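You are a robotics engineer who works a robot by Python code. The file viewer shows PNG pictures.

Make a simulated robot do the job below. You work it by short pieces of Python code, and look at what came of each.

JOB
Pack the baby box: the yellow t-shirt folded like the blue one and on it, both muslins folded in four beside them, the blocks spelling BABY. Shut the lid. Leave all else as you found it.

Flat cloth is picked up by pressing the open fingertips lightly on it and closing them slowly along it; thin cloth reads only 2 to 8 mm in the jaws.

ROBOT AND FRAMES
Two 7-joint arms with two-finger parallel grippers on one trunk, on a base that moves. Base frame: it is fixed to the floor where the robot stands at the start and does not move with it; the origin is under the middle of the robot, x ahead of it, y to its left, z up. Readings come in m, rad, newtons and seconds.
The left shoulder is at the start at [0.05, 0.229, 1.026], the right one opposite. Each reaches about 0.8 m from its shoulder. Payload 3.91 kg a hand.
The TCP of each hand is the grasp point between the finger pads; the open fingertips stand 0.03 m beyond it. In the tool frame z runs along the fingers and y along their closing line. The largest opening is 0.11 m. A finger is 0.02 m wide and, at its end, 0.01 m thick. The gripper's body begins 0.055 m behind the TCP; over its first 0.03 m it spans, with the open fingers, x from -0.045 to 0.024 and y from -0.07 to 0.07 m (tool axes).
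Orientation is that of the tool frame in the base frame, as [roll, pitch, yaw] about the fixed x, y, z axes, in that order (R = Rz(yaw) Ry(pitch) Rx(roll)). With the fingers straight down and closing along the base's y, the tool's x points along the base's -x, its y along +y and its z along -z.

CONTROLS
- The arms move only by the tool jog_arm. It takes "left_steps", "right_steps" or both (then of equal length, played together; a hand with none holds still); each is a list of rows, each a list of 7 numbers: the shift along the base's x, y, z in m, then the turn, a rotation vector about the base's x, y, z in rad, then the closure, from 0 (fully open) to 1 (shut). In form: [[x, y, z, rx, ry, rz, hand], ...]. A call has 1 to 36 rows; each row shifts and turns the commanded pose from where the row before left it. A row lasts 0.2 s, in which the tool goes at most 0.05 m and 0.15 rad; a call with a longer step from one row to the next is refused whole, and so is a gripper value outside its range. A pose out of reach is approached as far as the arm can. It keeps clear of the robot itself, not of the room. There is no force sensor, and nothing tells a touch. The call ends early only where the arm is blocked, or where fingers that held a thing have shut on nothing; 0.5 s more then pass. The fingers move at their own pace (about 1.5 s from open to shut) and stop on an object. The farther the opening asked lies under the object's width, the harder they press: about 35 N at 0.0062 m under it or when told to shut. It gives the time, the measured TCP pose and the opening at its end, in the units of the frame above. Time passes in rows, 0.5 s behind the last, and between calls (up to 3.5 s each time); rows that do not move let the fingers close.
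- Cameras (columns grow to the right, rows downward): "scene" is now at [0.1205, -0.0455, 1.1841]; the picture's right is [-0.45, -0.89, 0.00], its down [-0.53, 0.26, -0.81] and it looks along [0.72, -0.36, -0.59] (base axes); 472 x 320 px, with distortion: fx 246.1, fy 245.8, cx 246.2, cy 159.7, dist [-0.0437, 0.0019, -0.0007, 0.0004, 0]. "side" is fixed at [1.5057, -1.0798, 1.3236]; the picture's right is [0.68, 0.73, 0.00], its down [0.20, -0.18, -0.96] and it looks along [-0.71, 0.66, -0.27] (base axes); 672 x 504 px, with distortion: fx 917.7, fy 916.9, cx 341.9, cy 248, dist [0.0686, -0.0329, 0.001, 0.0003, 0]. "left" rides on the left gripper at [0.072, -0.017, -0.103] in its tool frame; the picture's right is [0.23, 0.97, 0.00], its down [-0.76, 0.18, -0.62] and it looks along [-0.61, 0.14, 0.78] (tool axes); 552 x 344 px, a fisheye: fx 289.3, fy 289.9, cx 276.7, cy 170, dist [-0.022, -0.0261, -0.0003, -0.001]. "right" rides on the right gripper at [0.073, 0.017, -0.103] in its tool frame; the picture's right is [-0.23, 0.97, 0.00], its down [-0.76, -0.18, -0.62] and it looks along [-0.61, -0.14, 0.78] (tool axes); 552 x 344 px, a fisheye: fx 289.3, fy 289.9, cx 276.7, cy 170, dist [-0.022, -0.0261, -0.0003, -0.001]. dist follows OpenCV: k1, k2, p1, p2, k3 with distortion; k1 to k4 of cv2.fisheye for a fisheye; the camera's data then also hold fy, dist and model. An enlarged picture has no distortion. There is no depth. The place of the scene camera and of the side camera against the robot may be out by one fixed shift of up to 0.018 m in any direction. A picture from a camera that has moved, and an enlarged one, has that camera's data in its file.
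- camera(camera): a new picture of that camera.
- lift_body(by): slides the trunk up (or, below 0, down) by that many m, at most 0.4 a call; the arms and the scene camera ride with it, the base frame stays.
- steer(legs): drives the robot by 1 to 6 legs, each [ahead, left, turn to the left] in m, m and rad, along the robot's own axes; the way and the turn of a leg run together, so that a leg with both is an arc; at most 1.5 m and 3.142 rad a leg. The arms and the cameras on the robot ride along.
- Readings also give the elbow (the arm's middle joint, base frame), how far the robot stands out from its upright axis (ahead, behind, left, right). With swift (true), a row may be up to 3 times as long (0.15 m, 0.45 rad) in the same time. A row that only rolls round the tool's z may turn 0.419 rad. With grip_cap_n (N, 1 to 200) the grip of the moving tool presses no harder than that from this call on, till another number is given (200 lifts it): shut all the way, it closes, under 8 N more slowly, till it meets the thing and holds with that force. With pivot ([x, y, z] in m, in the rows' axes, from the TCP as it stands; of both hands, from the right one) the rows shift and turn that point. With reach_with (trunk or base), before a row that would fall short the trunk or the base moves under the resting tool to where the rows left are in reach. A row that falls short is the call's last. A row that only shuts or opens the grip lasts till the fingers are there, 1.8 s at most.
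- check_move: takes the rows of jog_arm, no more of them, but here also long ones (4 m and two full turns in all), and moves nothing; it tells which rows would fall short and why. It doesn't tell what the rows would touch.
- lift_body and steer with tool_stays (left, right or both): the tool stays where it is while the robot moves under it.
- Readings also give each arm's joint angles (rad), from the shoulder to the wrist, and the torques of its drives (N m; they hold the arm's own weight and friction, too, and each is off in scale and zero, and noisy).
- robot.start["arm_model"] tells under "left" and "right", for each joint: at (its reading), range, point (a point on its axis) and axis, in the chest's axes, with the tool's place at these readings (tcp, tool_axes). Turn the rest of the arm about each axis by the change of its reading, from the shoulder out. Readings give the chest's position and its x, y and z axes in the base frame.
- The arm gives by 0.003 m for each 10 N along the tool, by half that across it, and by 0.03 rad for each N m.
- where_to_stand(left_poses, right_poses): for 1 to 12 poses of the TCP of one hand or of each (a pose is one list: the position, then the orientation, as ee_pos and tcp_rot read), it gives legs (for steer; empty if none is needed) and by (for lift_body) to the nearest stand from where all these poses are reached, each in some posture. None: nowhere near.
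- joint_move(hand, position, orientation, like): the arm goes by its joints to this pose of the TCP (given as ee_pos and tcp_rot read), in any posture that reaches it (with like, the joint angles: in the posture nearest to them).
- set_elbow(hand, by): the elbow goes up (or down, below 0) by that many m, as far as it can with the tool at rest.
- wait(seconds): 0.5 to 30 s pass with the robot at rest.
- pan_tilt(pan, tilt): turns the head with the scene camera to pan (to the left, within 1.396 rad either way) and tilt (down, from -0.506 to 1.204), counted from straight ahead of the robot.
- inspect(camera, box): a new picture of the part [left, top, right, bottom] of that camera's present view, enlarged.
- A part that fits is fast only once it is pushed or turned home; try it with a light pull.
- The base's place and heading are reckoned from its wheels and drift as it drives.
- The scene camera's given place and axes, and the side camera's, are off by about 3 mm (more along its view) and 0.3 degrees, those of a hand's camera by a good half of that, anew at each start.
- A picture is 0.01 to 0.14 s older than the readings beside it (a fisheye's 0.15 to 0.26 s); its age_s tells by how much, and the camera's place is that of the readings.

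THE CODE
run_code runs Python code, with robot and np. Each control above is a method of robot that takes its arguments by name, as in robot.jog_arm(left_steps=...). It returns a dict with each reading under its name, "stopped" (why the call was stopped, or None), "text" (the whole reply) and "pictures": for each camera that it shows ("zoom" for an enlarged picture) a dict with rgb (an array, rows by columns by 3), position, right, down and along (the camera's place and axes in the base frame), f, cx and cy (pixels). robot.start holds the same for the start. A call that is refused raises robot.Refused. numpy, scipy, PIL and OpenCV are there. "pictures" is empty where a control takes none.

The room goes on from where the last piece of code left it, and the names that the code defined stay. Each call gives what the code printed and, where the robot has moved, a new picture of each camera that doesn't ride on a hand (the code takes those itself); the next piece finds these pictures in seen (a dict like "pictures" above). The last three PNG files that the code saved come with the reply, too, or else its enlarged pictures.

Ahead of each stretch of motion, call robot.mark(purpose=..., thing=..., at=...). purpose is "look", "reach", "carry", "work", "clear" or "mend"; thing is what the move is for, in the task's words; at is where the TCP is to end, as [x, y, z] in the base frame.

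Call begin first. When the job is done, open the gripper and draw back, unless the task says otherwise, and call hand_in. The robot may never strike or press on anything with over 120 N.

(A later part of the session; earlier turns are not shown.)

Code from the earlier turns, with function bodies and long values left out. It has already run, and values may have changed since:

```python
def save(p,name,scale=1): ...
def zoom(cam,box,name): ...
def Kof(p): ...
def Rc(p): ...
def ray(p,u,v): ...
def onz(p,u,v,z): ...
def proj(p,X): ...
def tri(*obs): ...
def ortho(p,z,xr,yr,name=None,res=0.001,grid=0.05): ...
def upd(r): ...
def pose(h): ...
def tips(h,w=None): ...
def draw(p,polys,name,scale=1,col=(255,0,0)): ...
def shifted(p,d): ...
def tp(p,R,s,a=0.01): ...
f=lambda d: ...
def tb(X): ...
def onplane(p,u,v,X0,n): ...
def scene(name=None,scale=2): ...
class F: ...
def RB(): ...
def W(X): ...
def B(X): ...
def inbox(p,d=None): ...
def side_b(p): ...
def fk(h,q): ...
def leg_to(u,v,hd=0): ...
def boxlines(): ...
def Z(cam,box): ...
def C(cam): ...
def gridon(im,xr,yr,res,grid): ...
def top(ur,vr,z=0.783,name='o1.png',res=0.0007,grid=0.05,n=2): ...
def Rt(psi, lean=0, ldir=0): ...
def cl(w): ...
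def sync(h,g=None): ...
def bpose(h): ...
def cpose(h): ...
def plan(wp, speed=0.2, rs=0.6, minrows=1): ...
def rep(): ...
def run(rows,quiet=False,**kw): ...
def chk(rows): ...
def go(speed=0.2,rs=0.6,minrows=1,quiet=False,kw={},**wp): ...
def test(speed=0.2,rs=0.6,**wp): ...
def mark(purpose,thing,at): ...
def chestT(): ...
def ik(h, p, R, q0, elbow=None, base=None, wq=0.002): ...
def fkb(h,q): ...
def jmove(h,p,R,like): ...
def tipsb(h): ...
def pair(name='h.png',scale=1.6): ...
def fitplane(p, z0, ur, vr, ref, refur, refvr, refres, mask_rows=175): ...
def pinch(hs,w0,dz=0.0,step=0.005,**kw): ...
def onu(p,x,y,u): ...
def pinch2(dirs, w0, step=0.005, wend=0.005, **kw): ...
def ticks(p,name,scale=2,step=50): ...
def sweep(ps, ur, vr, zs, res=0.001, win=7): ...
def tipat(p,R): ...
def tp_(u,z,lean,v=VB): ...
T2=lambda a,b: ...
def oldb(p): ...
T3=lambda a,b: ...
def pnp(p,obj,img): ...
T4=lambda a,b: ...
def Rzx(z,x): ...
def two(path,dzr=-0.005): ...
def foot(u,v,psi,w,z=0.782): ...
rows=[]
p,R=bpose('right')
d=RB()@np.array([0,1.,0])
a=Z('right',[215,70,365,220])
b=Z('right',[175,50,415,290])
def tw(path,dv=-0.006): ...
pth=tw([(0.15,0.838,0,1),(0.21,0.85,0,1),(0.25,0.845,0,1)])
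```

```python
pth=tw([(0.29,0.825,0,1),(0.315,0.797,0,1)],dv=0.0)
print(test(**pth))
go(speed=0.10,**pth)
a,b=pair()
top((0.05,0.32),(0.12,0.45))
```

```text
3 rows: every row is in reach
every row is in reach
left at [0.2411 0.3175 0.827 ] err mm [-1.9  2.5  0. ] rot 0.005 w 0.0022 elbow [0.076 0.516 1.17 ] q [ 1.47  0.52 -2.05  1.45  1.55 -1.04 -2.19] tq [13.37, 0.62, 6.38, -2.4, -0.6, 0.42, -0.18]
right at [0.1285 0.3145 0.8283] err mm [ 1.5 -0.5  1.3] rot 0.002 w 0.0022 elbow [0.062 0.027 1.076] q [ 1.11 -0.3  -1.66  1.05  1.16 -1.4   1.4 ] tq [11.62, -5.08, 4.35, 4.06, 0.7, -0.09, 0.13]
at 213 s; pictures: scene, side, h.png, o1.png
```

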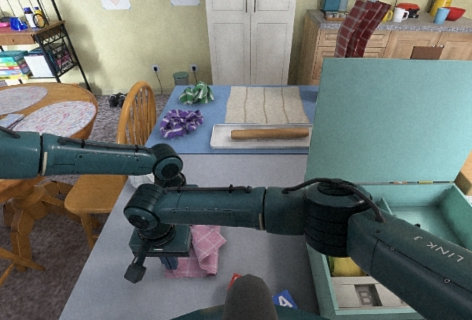

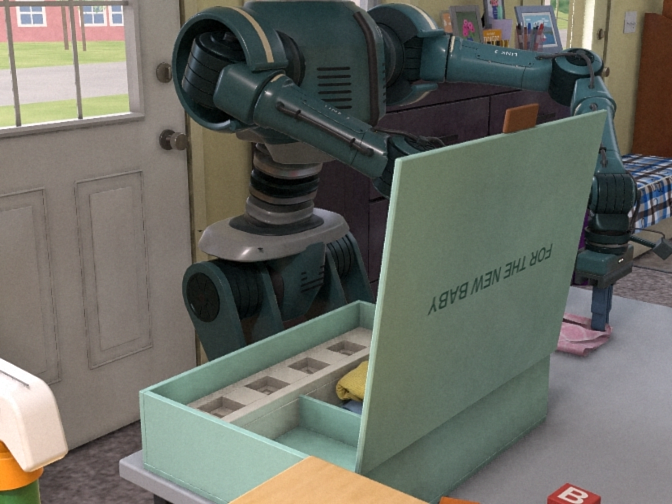

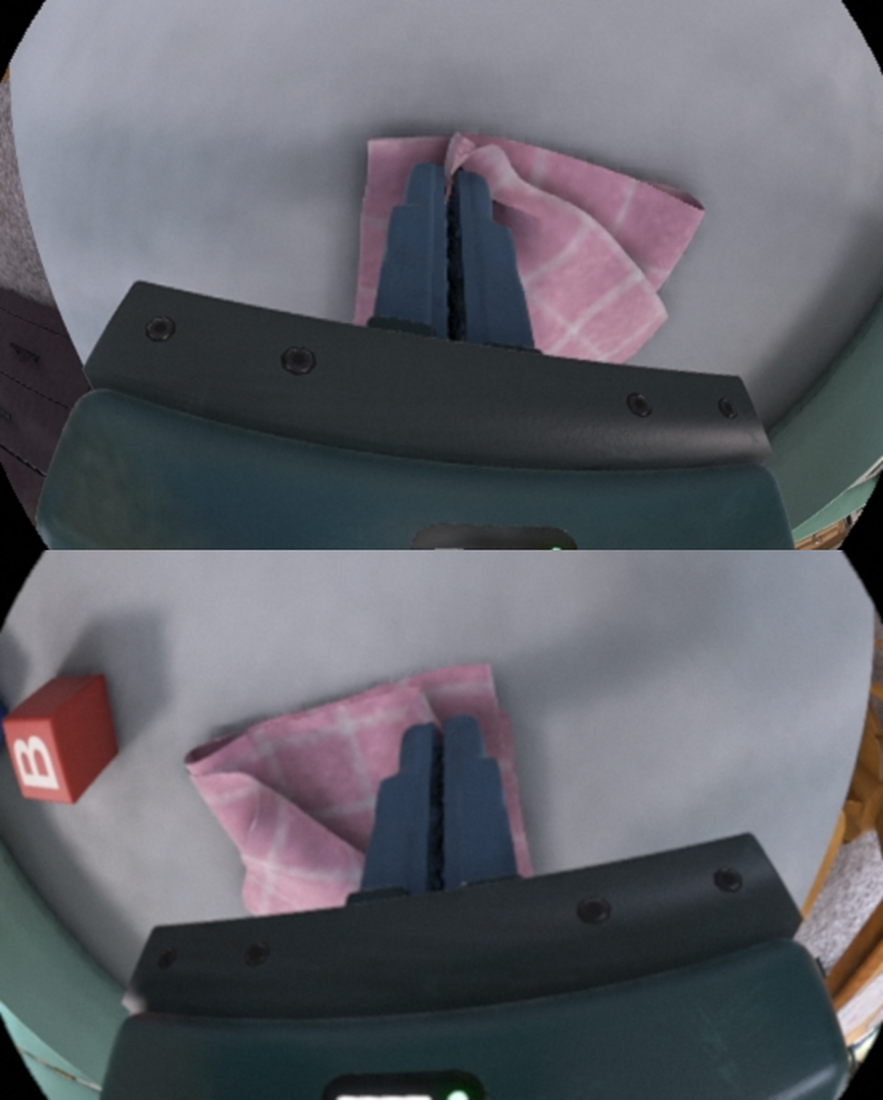

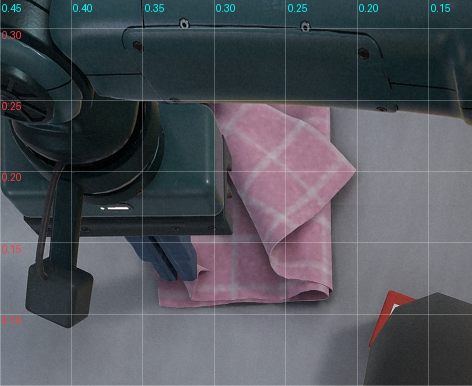

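```python
mark('clear','pink muslin',(0.127,0.35,0.83))
g=cl(0.018)
go(left=[(None,None,g)],right=[(None,None,g)],minrows=2,quiet=True)
pth=tw([(0.335,0.793,7,g),(0.362,0.794,14,g),(0.362,0.83,12,g)],dv=0.0)
pth['left']+=[(np.array([0.27,0.42,0.97]),Rt(0,0,0),cl(0.05))]
pth['right']+=[(np.array([0.14,0.24,0.92]),Rt(180,0,0),cl(0.04))]
print(test(speed=[0.06,0.06,0.1,0.2],**pth))
go(speed=[0.06,0.06,0.1,0.2],**pth)
a,b=pair()
top((0.05,0.32),(0.12,0.45))
```

```text
10 rows: every row is in reach
every row is in reach
left at [0.2696 0.422  0.9706] err mm [-0.4  2.   0.6] rot 0.003 w 0.0496 elbow [0.029 0.584 1.239] q [ 1.75  0.79 -1.98  1.5   1.72 -1.3  -2.48] tq [11.85, -1.98, 6.52, -2.56, -0.24, 0.01, -0.18]
right at [0.1405 0.2403 0.9208] err mm [0.5 0.3 0.8] rot 0.004 w 0.0398 elbow [ 0.098 -0.058  1.117] q [ 1.28 -0.01 -1.55  1.48  1.27 -1.57  1.5 ] tq [13.79, -2.22, 5.07, 2.14, 0.14, -0.2, 0.03]
at 221 s; pictures: scene, side, h.png, o1.png
```

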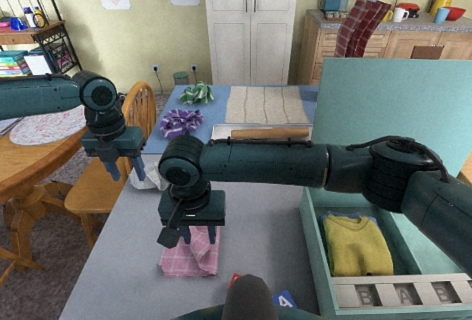

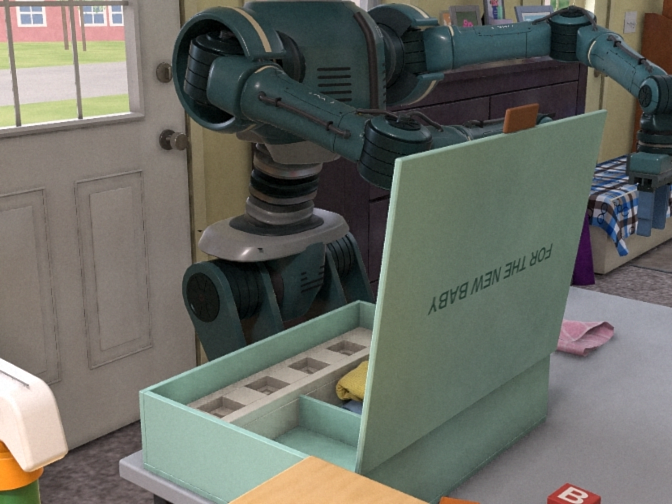

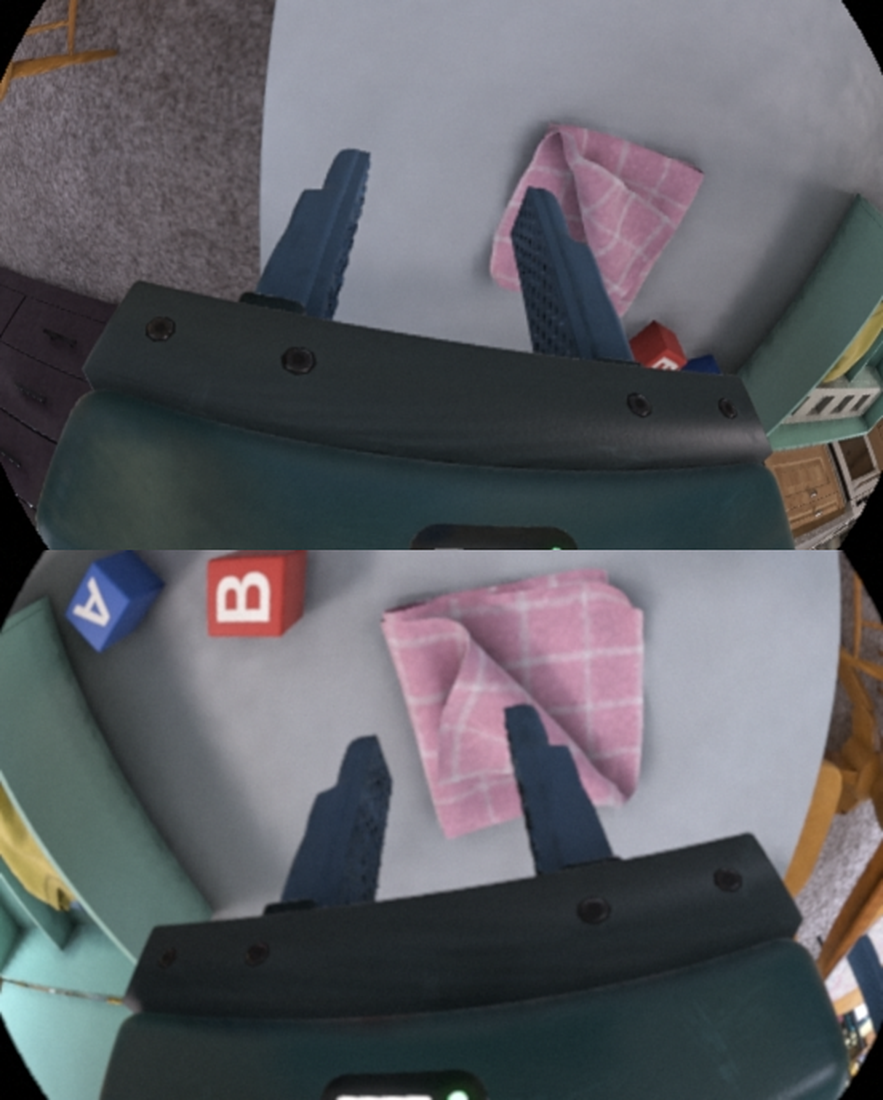

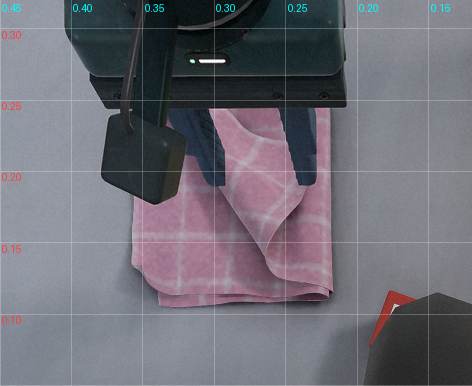

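```python
zr=Z('right',[225,0,425,200]); zl=Z('left',[285,55,455,225]); zs=Z('scene',[150,215,235,285])
save(zr,'r.png',1.6); save(zl,'l.png',1.6); save(zs,'s.png',1.8)
print(zr['rgb'].shape,zl['rgb'].shape,zs['rgb'].shape)
```

```text
(552, 552, 3) (552, 552, 3) (319, 472, 3)
at 221 s; pictures: r.png, l.png, s.png
```

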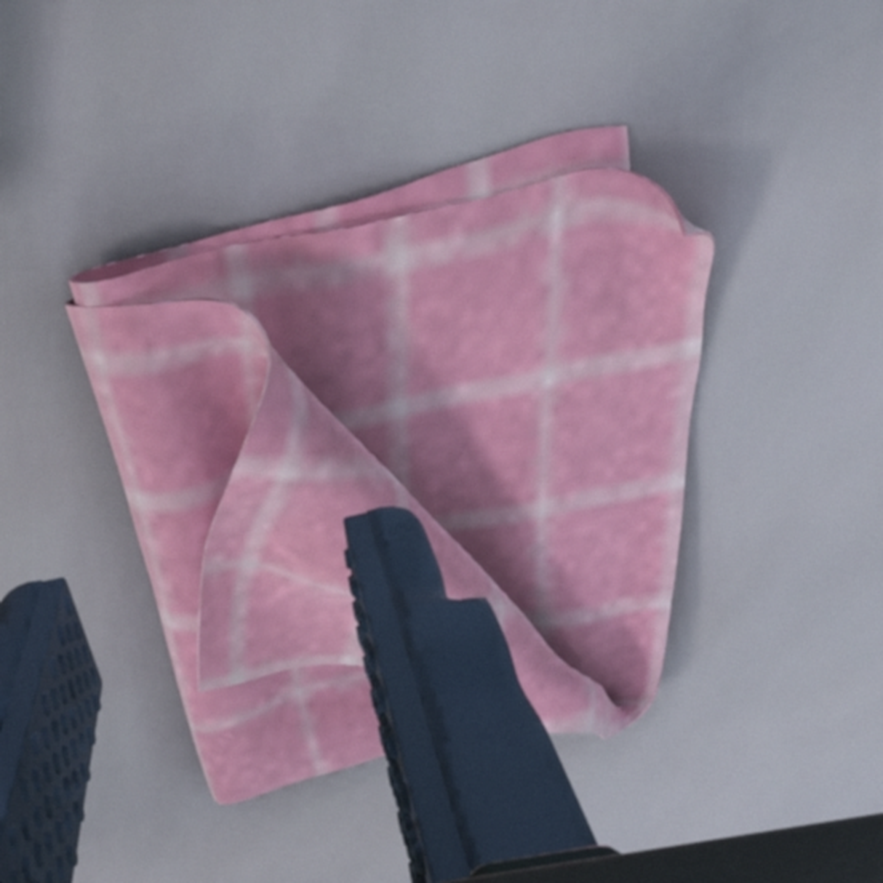

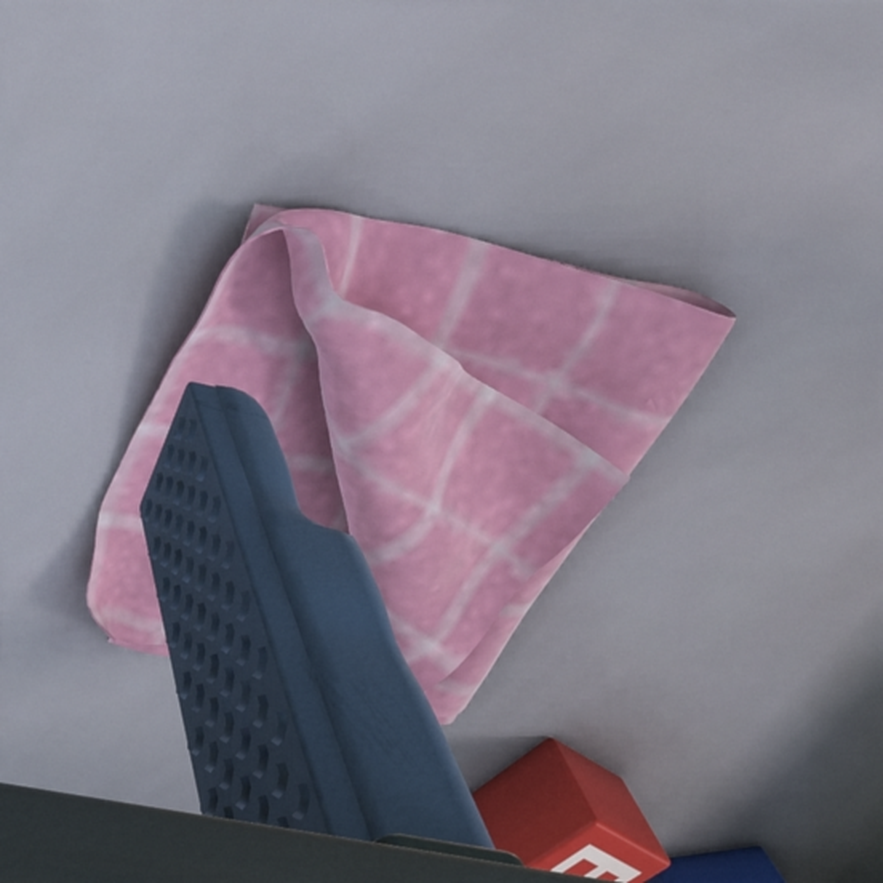

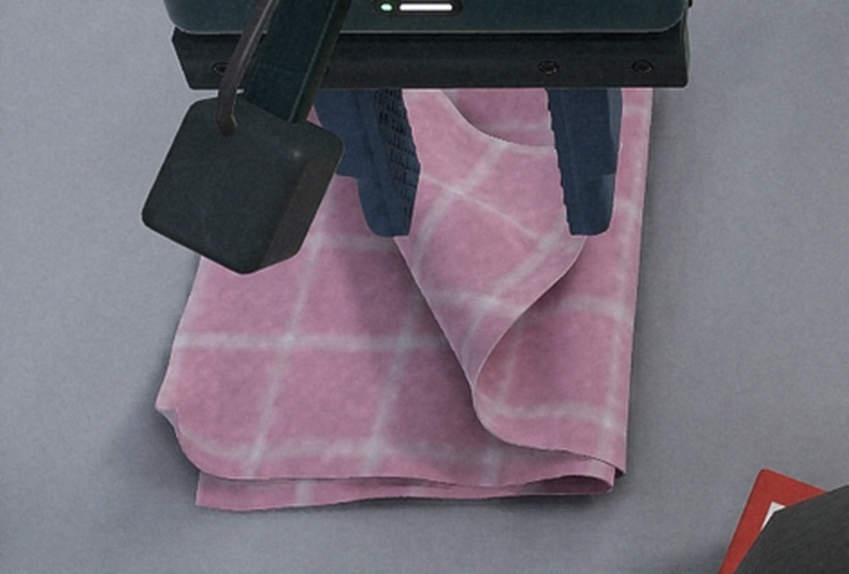

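```python
k=1/1.6
print('dog corner',tri((zr,200*k,689*k),(zl,630*k,474*k)))
print('far right',tri((zr,222*k,803*k),(zl,735*k,317*k)))
print('near right',tri((zr,66*k,305*k),(zl,452*k,722*k)))
print('arch near',tri((zr,268*k,352*k),(zs,476/1.8,392/1.8)))
print('dog edge mid',tri((zr,355*k,660*k),(zl,490*k,392*k)))
print('near left base',tri((zr,627*k,126*k),(zs,196/1.8,506/1.8)))
print('near left flap',tri((zr,712*k,236*k),(zs,157/1.8,406/1.8)))
print('far left base',onz(zl,255*k,205*k,0.784))
for nm,p in(('r.png',zr),('l.png',zl)):
    im=ortho(p,0.79,(0.09,0.28),(0.19,0.38),None,0.0003,0); gridon(im,(0.09,0.28),(0.19,0.38),0.0003,0.02).save(nm)
```

```text
dog corner (array([0.2156, 0.2209, 0.7976]), [0.0011, 0.0011])
far right (array([0.2614, 0.2171, 0.7922]), [0.0014, 0.0014])
near right (array([0.1139, 0.217 , 0.7922]), [0.003, 0.003])
arch near (array([0.1278, 0.2566, 0.8113]), [0.0021, 0.0021])
dog edge mid (array([0.2245, 0.2637, 0.785 ]), [0.0009, 0.0009])
near left base (array([0.1149, 0.3435, 0.7624]), [0.0017, 0.0017])
near left flap (array([0.1397, 0.3596, 0.7723]), [0.0017, 0.0017])
far left base [0.25741521 0.34631789 0.784     ]
at 221 s; pictures: r.png, l.png
```

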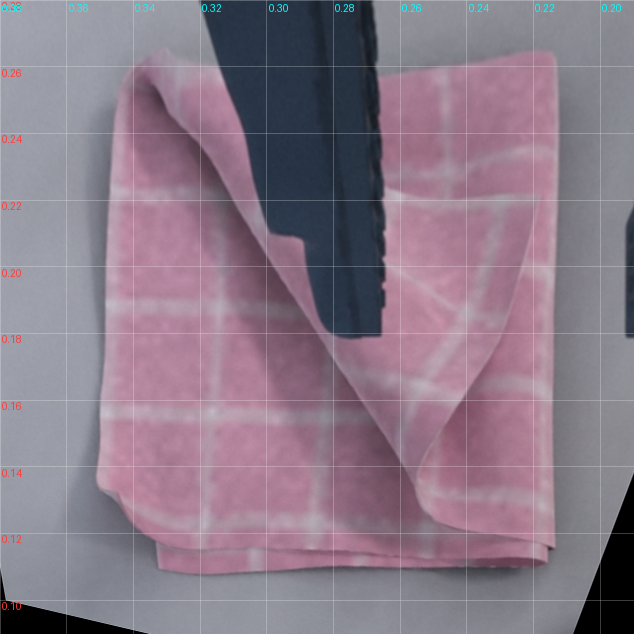

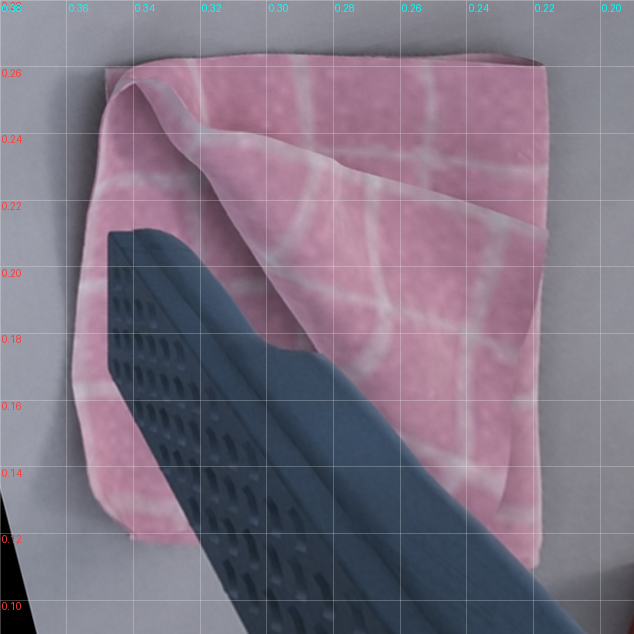

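```python
Rd=Rt(214)
dd=np.array([-0.559,0.829,0]); c0=np.array([0.2156,0.220,0])+0.029*dd
mark('mend','pink muslin: loose corner',(c0[0],c0[1],0.812))
wp=[(c0+[0,0,0.86],Rd,cl(0.03)),(c0+[0,0,0.825],Rd,cl(0.03)),(c0+[0,0,0.8115],Rd,cl(0.03))]
print(test(right=wp))
go(right=wp,speed=[0.15,0.1,0.04])
a=Z('right',[195,50,395,220])
save(a,'r.png',1.5)
```

```text
7 rows: every row is in reach
every row is in reach
left at [0.269  0.4219 0.9713] err mm [-1.   1.9  1.3] rot 0.004 w 0.0496 elbow [0.029 0.584 1.239] q [ 1.75  0.79 -1.98  1.5   1.72 -1.3  -2.48] tq [11.57, -1.03, 6.53, -2.37, -0.2, 0.04, -0.18]
right at [0.1998 0.245  0.8161] err mm [0.4 1.  4.6] rot 0.006 w 0.0301 elbow [ 0.08  -0.018  1.085] q [ 1.17 -0.14 -1.68  1.    1.25 -1.33  0.62] tq [11.31, -2.09, 1.97, 1.96, 0.0, 0.01, 0.15]
at 224 s; pictures: scene, side, r.png
```

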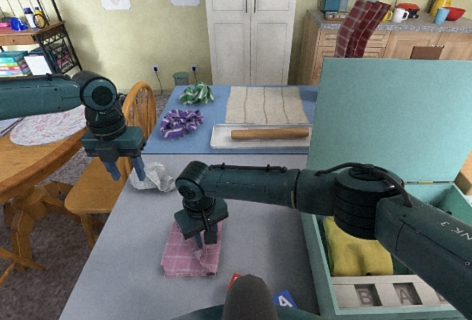

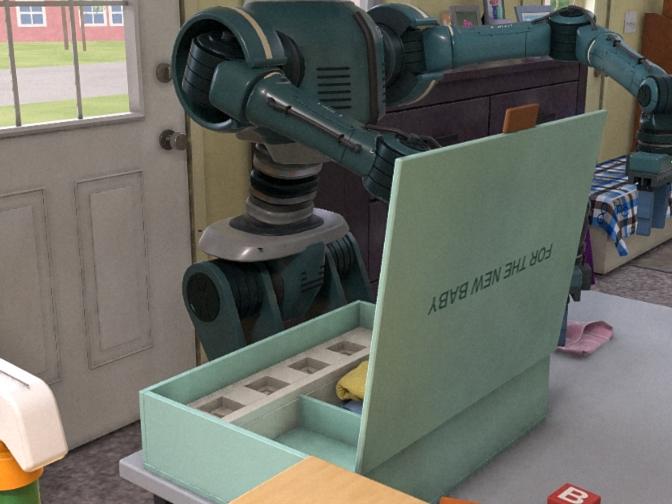

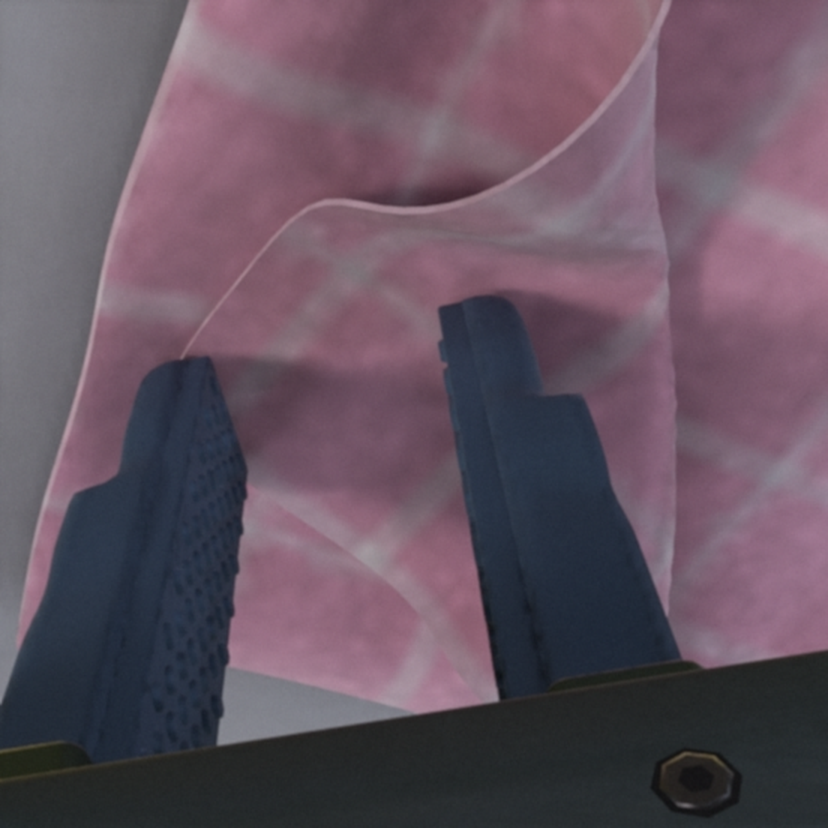

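```python
go(right=[(c0+[0,0,0.8137],Rd,cl(0.03))],quiet=True)
pinch2({'right':-dd},0.03)
a=Z('right',[195,50,395,220])
pc,_=cpose('right')
go(right=[(pc+[-0.008,0.008,0.03],Rd,1.0)],speed=0.08)
b=Z('right',[145,0,445,255])
save({'rgb':np.concatenate([a['rgb'],b['rgb']],1)},'r.png',1)
save(Z('left',[285,55,455,225]),'l.png',1.3)
```

```text
left at [0.2692 0.4219 0.9711] err mm [-0.8  1.9  1.1] rot 0.003 w 0.0496 elbow [0.029 0.584 1.239] q [ 1.75  0.79 -1.98  1.5   1.72 -1.3  -2.48] tq [12.66, -0.87, 6.95, -2.23, -0.11, 0.07, -0.2]
right at [0.2066 0.234  0.815 ] err mm [0.2 0.3 1.3] rot 0.003 w 0.0 elbow [ 0.082 -0.027  1.084] q [ 1.17 -0.11 -1.67  1.02  1.25 -1.33  0.6 ] tq [15.02, -2.13, 4.14, 3.11, -0.07, -0.01, 0.04]
left at [0.2692 0.4219 0.971 ] err mm [-0.8  1.9  1. ] rot 0.003 w 0.0496 elbow [0.029 0.584 1.239] q [ 1.75  0.79 -1.98  1.5   1.72 -1.3  -2.48] tq [11.61, -1.05, 6.33, -1.84, -0.09, 0.06, -0.11]
right at [0.1993 0.2422 0.8444] err mm [0.9 0.6 0.7] rot 0.002 w 0.0 elbow [ 0.086 -0.03   1.096] q [ 1.21 -0.1  -1.64  1.1   1.26 -1.39  0.65] tq [14.12, -2.48, 4.65, 2.0, 0.12, -0.13, 0.06]
at 226 s; pictures: scene, side, r.png, l.png
```

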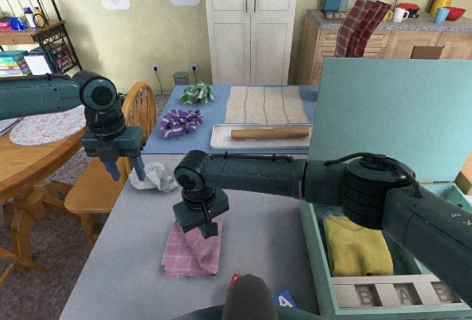

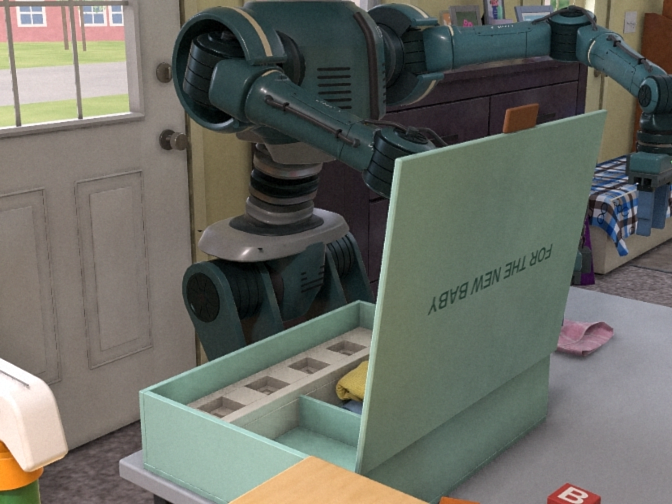

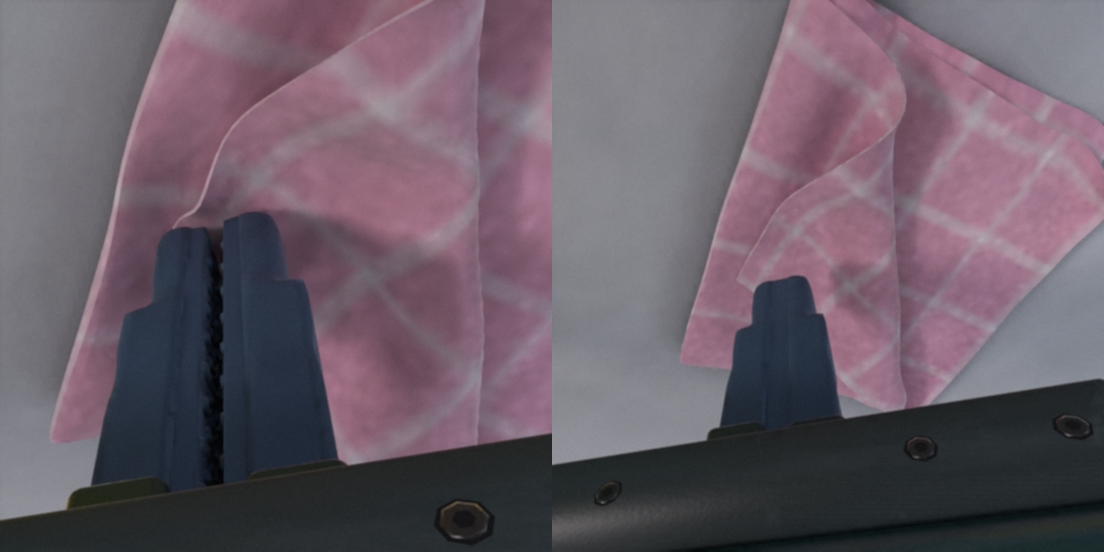

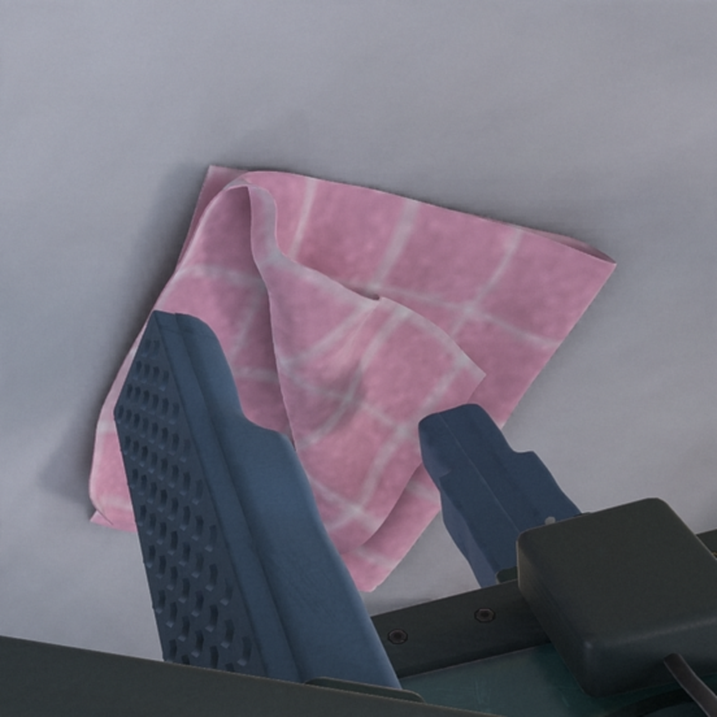

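```python
zl=Z('left',[285,55,455,225]); zr=Z('right',[145,0,445,255])
cc,e=tri((zr,738-552,277),(zl,485/1.3,377/1.3)); print(cc,e)
c1=np.array([cc[0],cc[1]-0.001,0])+0.014*dd
mark('mend','pink muslin: loose corner',(0.135,0.31,0.813))
end=np.array([0.16,0.288,0])
wp=[(c1+[0,0,0.824],Rd,1.),(c1+[0,0,0.813],Rd,1.)]
go(right=wp,speed=[0.08,0.04])
go(right=[(end+[0,0,0.8125],Rd,1.)],speed=0.06)
b=Z('right',[145,0,445,255]); save(b,'r.png',1.3)
save(Z('left',[285,55,455,225]),'l.png',1.3)
```

```text
[0.2098 0.2238 0.7852] [0.0005, 0.0005]
left at [0.2691 0.4219 0.9712] err mm [-0.9  1.9  1.2] rot 0.003 w 0.0496 elbow [0.029 0.584 1.239] q [ 1.75  0.79 -1.98  1.5   1.72 -1.3  -2.48] tq [11.71, -1.23, 6.42, -2.52, -0.14, 0.05, -0.22]
right at [0.2025 0.2346 0.8144] err mm [0.6 0.2 1.4] rot 0.003 w 0.0 elbow [ 0.081 -0.029  1.081] q [ 1.16 -0.11 -1.66  1.03  1.23 -1.34  0.61] tq [13.77, -2.5, 3.41, 2.42, -0.02, -0.09, 0.06]
left at [0.269  0.4217 0.9711] err mm [-1.   1.7  1.1] rot 0.003 w 0.0496 elbow [0.029 0.584 1.239] q [ 1.75  0.79 -1.98  1.5   1.72 -1.3  -2.48] tq [11.82, -0.82, 6.74, -2.6, -0.16, 0.07, -0.22]
right at [0.1612 0.2879 0.8143] err mm [ 1.2 -0.1  1.8] rot 0.006 w 0.0 elbow [0.069 0.013 1.079] q [ 1.14 -0.25 -1.69  1.    1.21 -1.34  0.72] tq [11.61, -3.65, 3.69, 2.84, 0.24, 0.07, 0.11]
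at 229 s; pictures: scene, side, r.png, l.png
```

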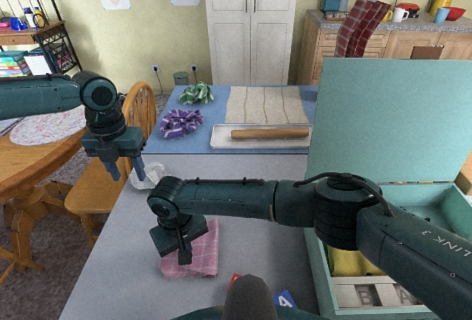

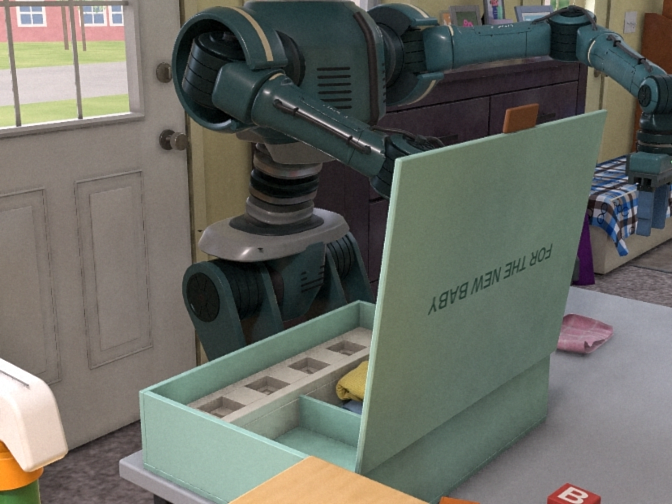

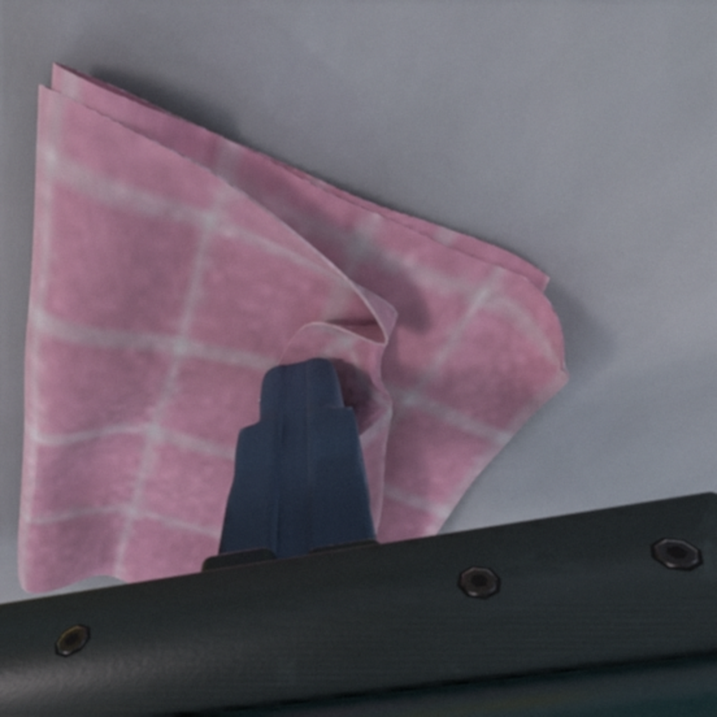

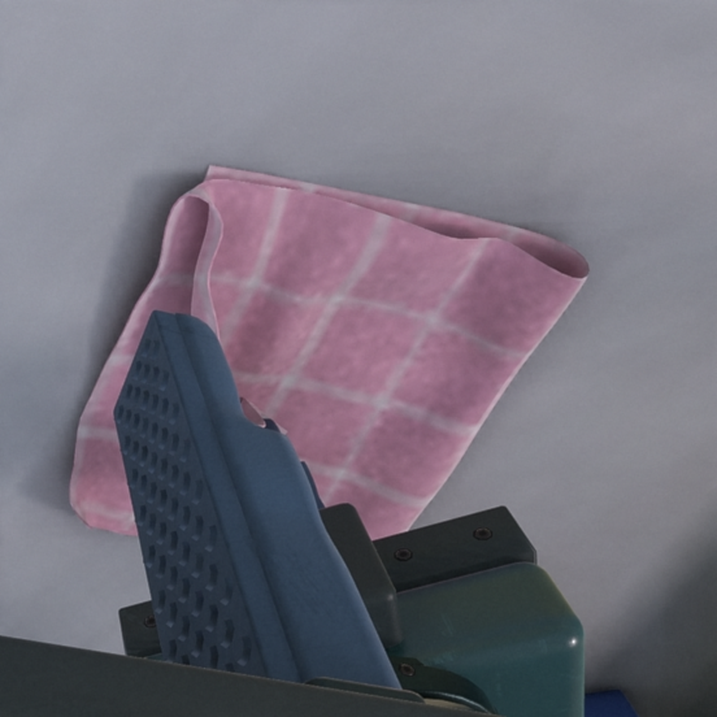

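```python
R1=Rt(214,6,290); R2=Rt(214,14,285)
wp=[(np.array([0.155,0.294,0.8185]),Rd,1.),(tipat((0.128,0.325,0.790),R1),R1,1.),(tipat((0.103,0.362,0.791),R2),R2,1.),(tipat((0.105,0.35,0.84),R2),R2,1.),(np.array([0.16,0.2,0.91]),Rt(180),cl(0.05))]
print(test(right=wp,speed=[0.05,0.06,0.06,0.1,0.2]))
go(right=wp,speed=[0.05,0.06,0.06,0.1,0.2])
zr=Z('right',[255,0,495,230]); save(zr,'r.png',1.5)
zl=Z('left',[285,55,455,225]); save(zl,'l.png',1.3)
zs=Z('scene',[150,215,235,285]); save(zs,'s.png',1.8)
```

```text
16 rows: every row is in reach
every row is in reach
left at [0.2691 0.4219 0.9711] err mm [-0.9  1.9  1.1] rot 0.003 w 0.0496 elbow [0.028 0.584 1.239] q [ 1.75  0.79 -1.98  1.5   1.72 -1.3  -2.48] tq [11.8, -0.57, 6.83, -2.08, -0.12, 0.04, -0.18]
right at [0.1609 0.1999 0.9105] err mm [ 0.9 -0.1  0.5] rot 0.004 w 0.0498 elbow [ 0.097 -0.093  1.113] q [ 1.27  0.1  -1.55  1.52  1.27 -1.55  1.43] tq [14.92, -1.53, 5.25, 2.4, 0.14, -0.12, 0.02]
at 233 s; pictures: scene, side, r.png, l.png, s.png
```

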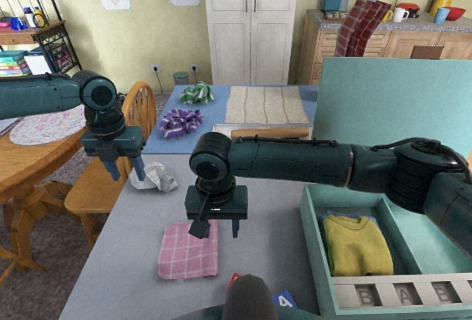

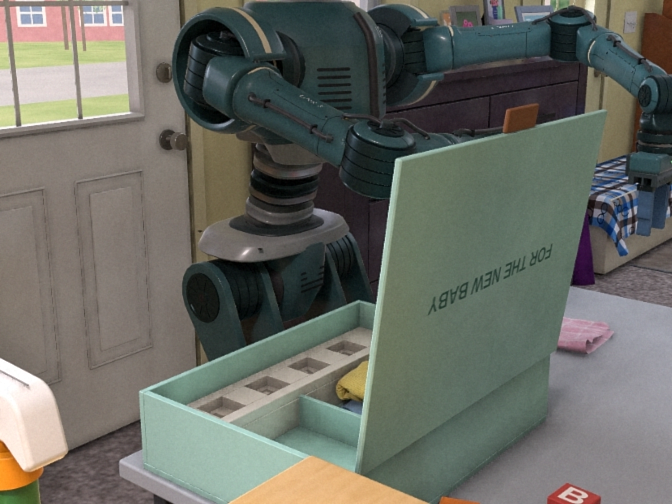

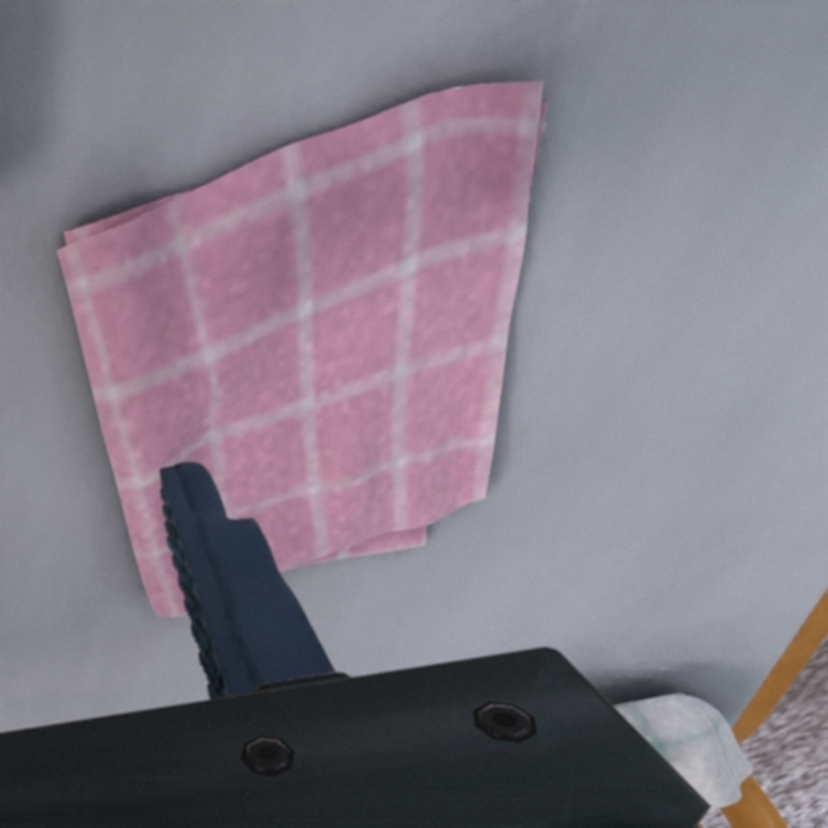

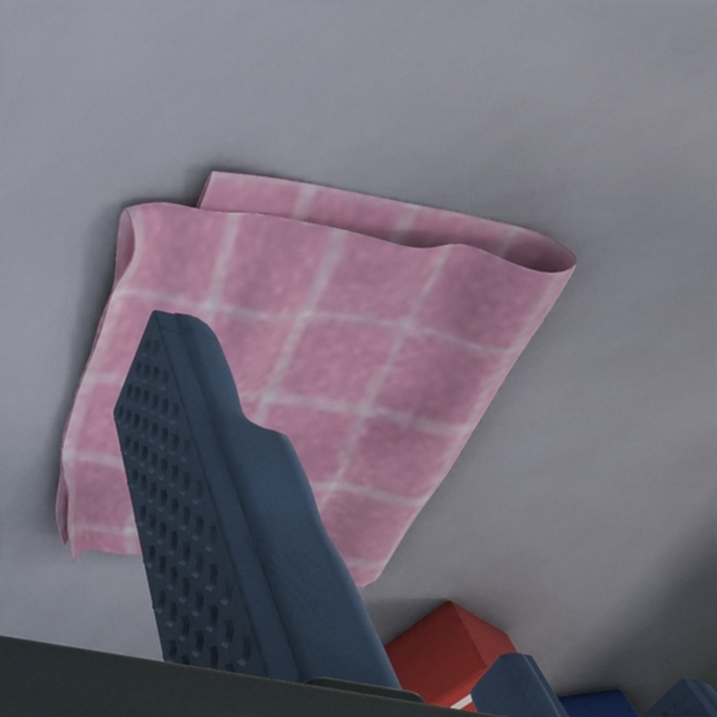

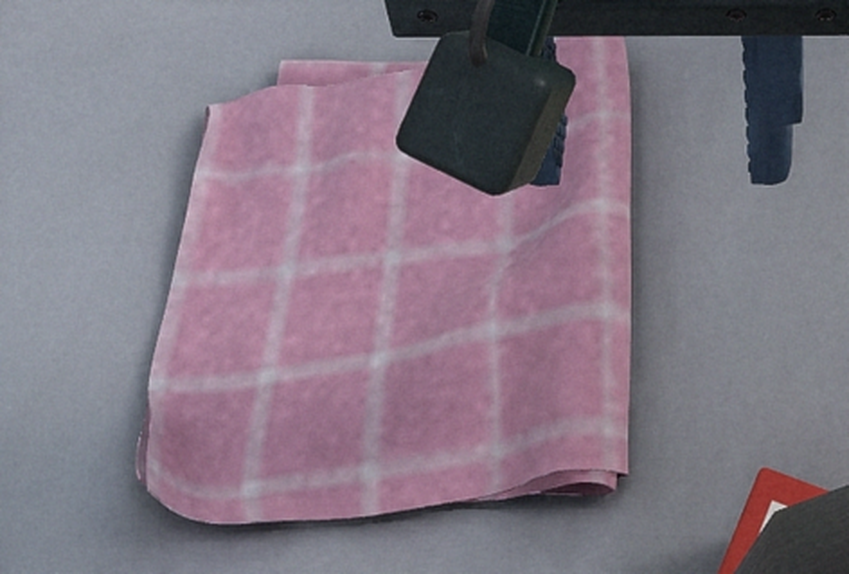

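```python
im=ortho(zr,0.787,(0.08,0.28),(0.19,0.39),None,0.0003,0); gridon(im,(0.08,0.28),(0.19,0.39),0.0003,0.02).save('r.png')
VM=-0.312
def tq_(u,z,lean,v=VM,g=None):
    R=Rt(90,lean,180); return (tipat((u,v,z),R),R,g)
Rp=Rt(180,4,270)
wp=[(tipat((0.185,0.235,0.782),Rp),Rp,cl(0.045)),(np.array([0.185,0.26,0.90]),Rt(180),1),(np.array([0.18,0.22,1.03]),Rt(170),1),(np.array([0.17,0.05,1.09]),Rt(140),1),(np.array([0.17,-0.2,1.09]),Rt(100,10,180),1),tq_(0.22,1.0,20),tq_(0.25,0.93,25),tq_(0.2,0.88,20),tq_(0.125,0.80,10)]
print(test(right=wp))
save(C('scene'),'s.png',2)
```

```text
40 rows: every row is in reach
every row is in reach
at 233 s; pictures: scene, side, r.png, s.png
```

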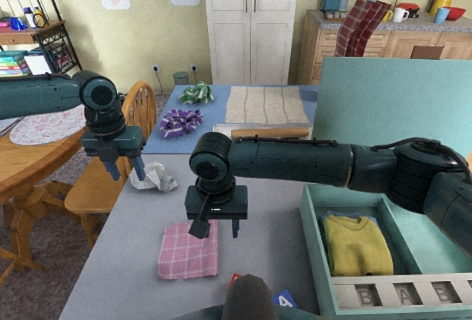

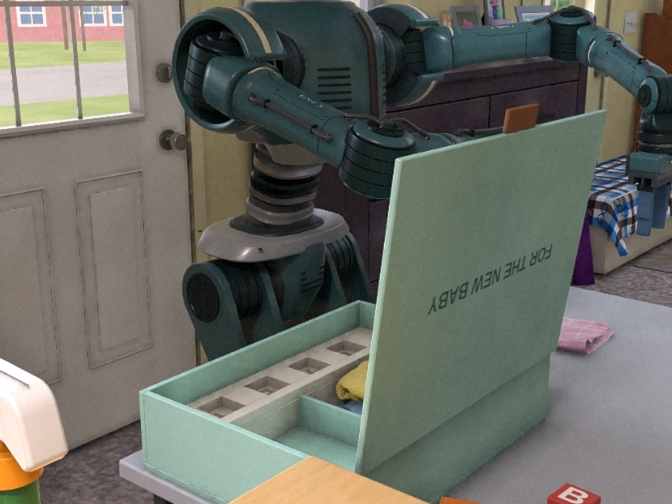

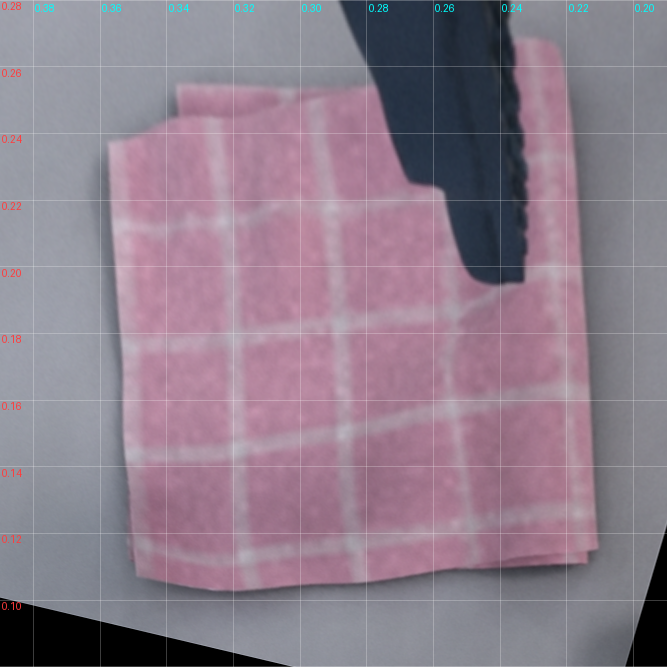

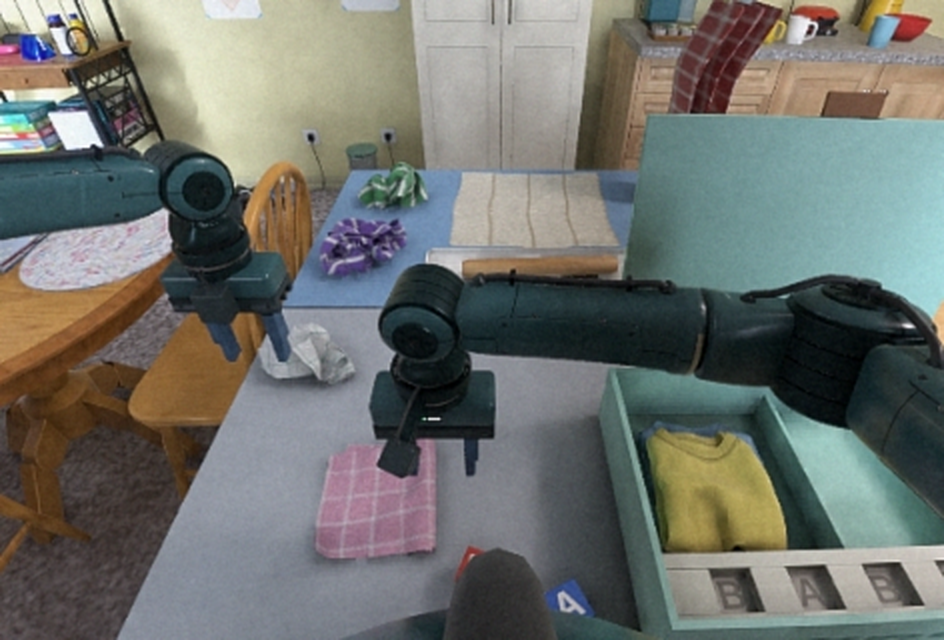

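```python
mark('reach','folded pink muslin',(0.183,0.233,0.81))
Rp=Rt(182,4,272)
wp=[(tipat((0.183,0.232,0.82),Rp),Rp,cl(0.046)),(tipat((0.183,0.233,0.795),Rp),Rp,cl(0.046)),(tipat((0.183,0.233,0.7785),Rp),Rp,cl(0.046))]
go(right=wp,speed=[0.15,0.1,0.04])
a=Z('right',[185,50,405,230])
rows=[]; d=RB()@np.array([0,1.,0])
for w in (0.041,0.036,0.031,0.026,0.021): rows.append(list(d*0.0025)+[0,0,0,cl(w)])
run({'right':np.array(rows)})
b=Z('right',[185,50,405,230])
save({'rgb':np.concatenate([a['rgb'],b['rgb']],1)},'r.png',1)
save(Z('left',[285,55,455,225]),'l.png',1.3)
```

```text
left at [0.2685 0.4216 0.9717] err mm [-1.5  1.6  1.7] rot 0.004 w 0.0496 elbow [0.029 0.584 1.239] q [ 1.75  0.79 -1.98  1.5   1.72 -1.3  -2.48] tq [11.18, -1.55, 6.48, -2.62, -0.2, 0.07, -0.21]
right at [0.184  0.2318 0.813 ] err mm [1.  0.8 4.6] rot 0.003 w 0.0469 elbow [ 0.077 -0.054  1.065] q [ 1.1  -0.03 -1.6   1.18  1.16 -1.33  1.22] tq [11.16, -2.38, 2.73, 1.97, -0.14, 0.55, 0.08]
left at [0.2687 0.4217 0.9716] err mm [-1.3  1.7  1.6] rot 0.004 w 0.0496 elbow [0.029 0.584 1.24 ] q [ 1.75  0.79 -1.98  1.5   1.72 -1.3  -2.48] tq [11.56, -1.58, 6.11, -2.16, -0.19, 0.18, -0.16]
right at [0.1852 0.2411 0.8124] err mm [ 2.1 -2.3  4. ] rot 0.011 w 0.0201 elbow [ 0.077 -0.042  1.069] q [ 1.11 -0.06 -1.62  1.13  1.18 -1.31  1.22] tq [11.1, -5.0, 3.76, 3.88, 0.54, 1.53, 0.15]
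at 236 s; pictures: scene, side, r.png, l.png
```

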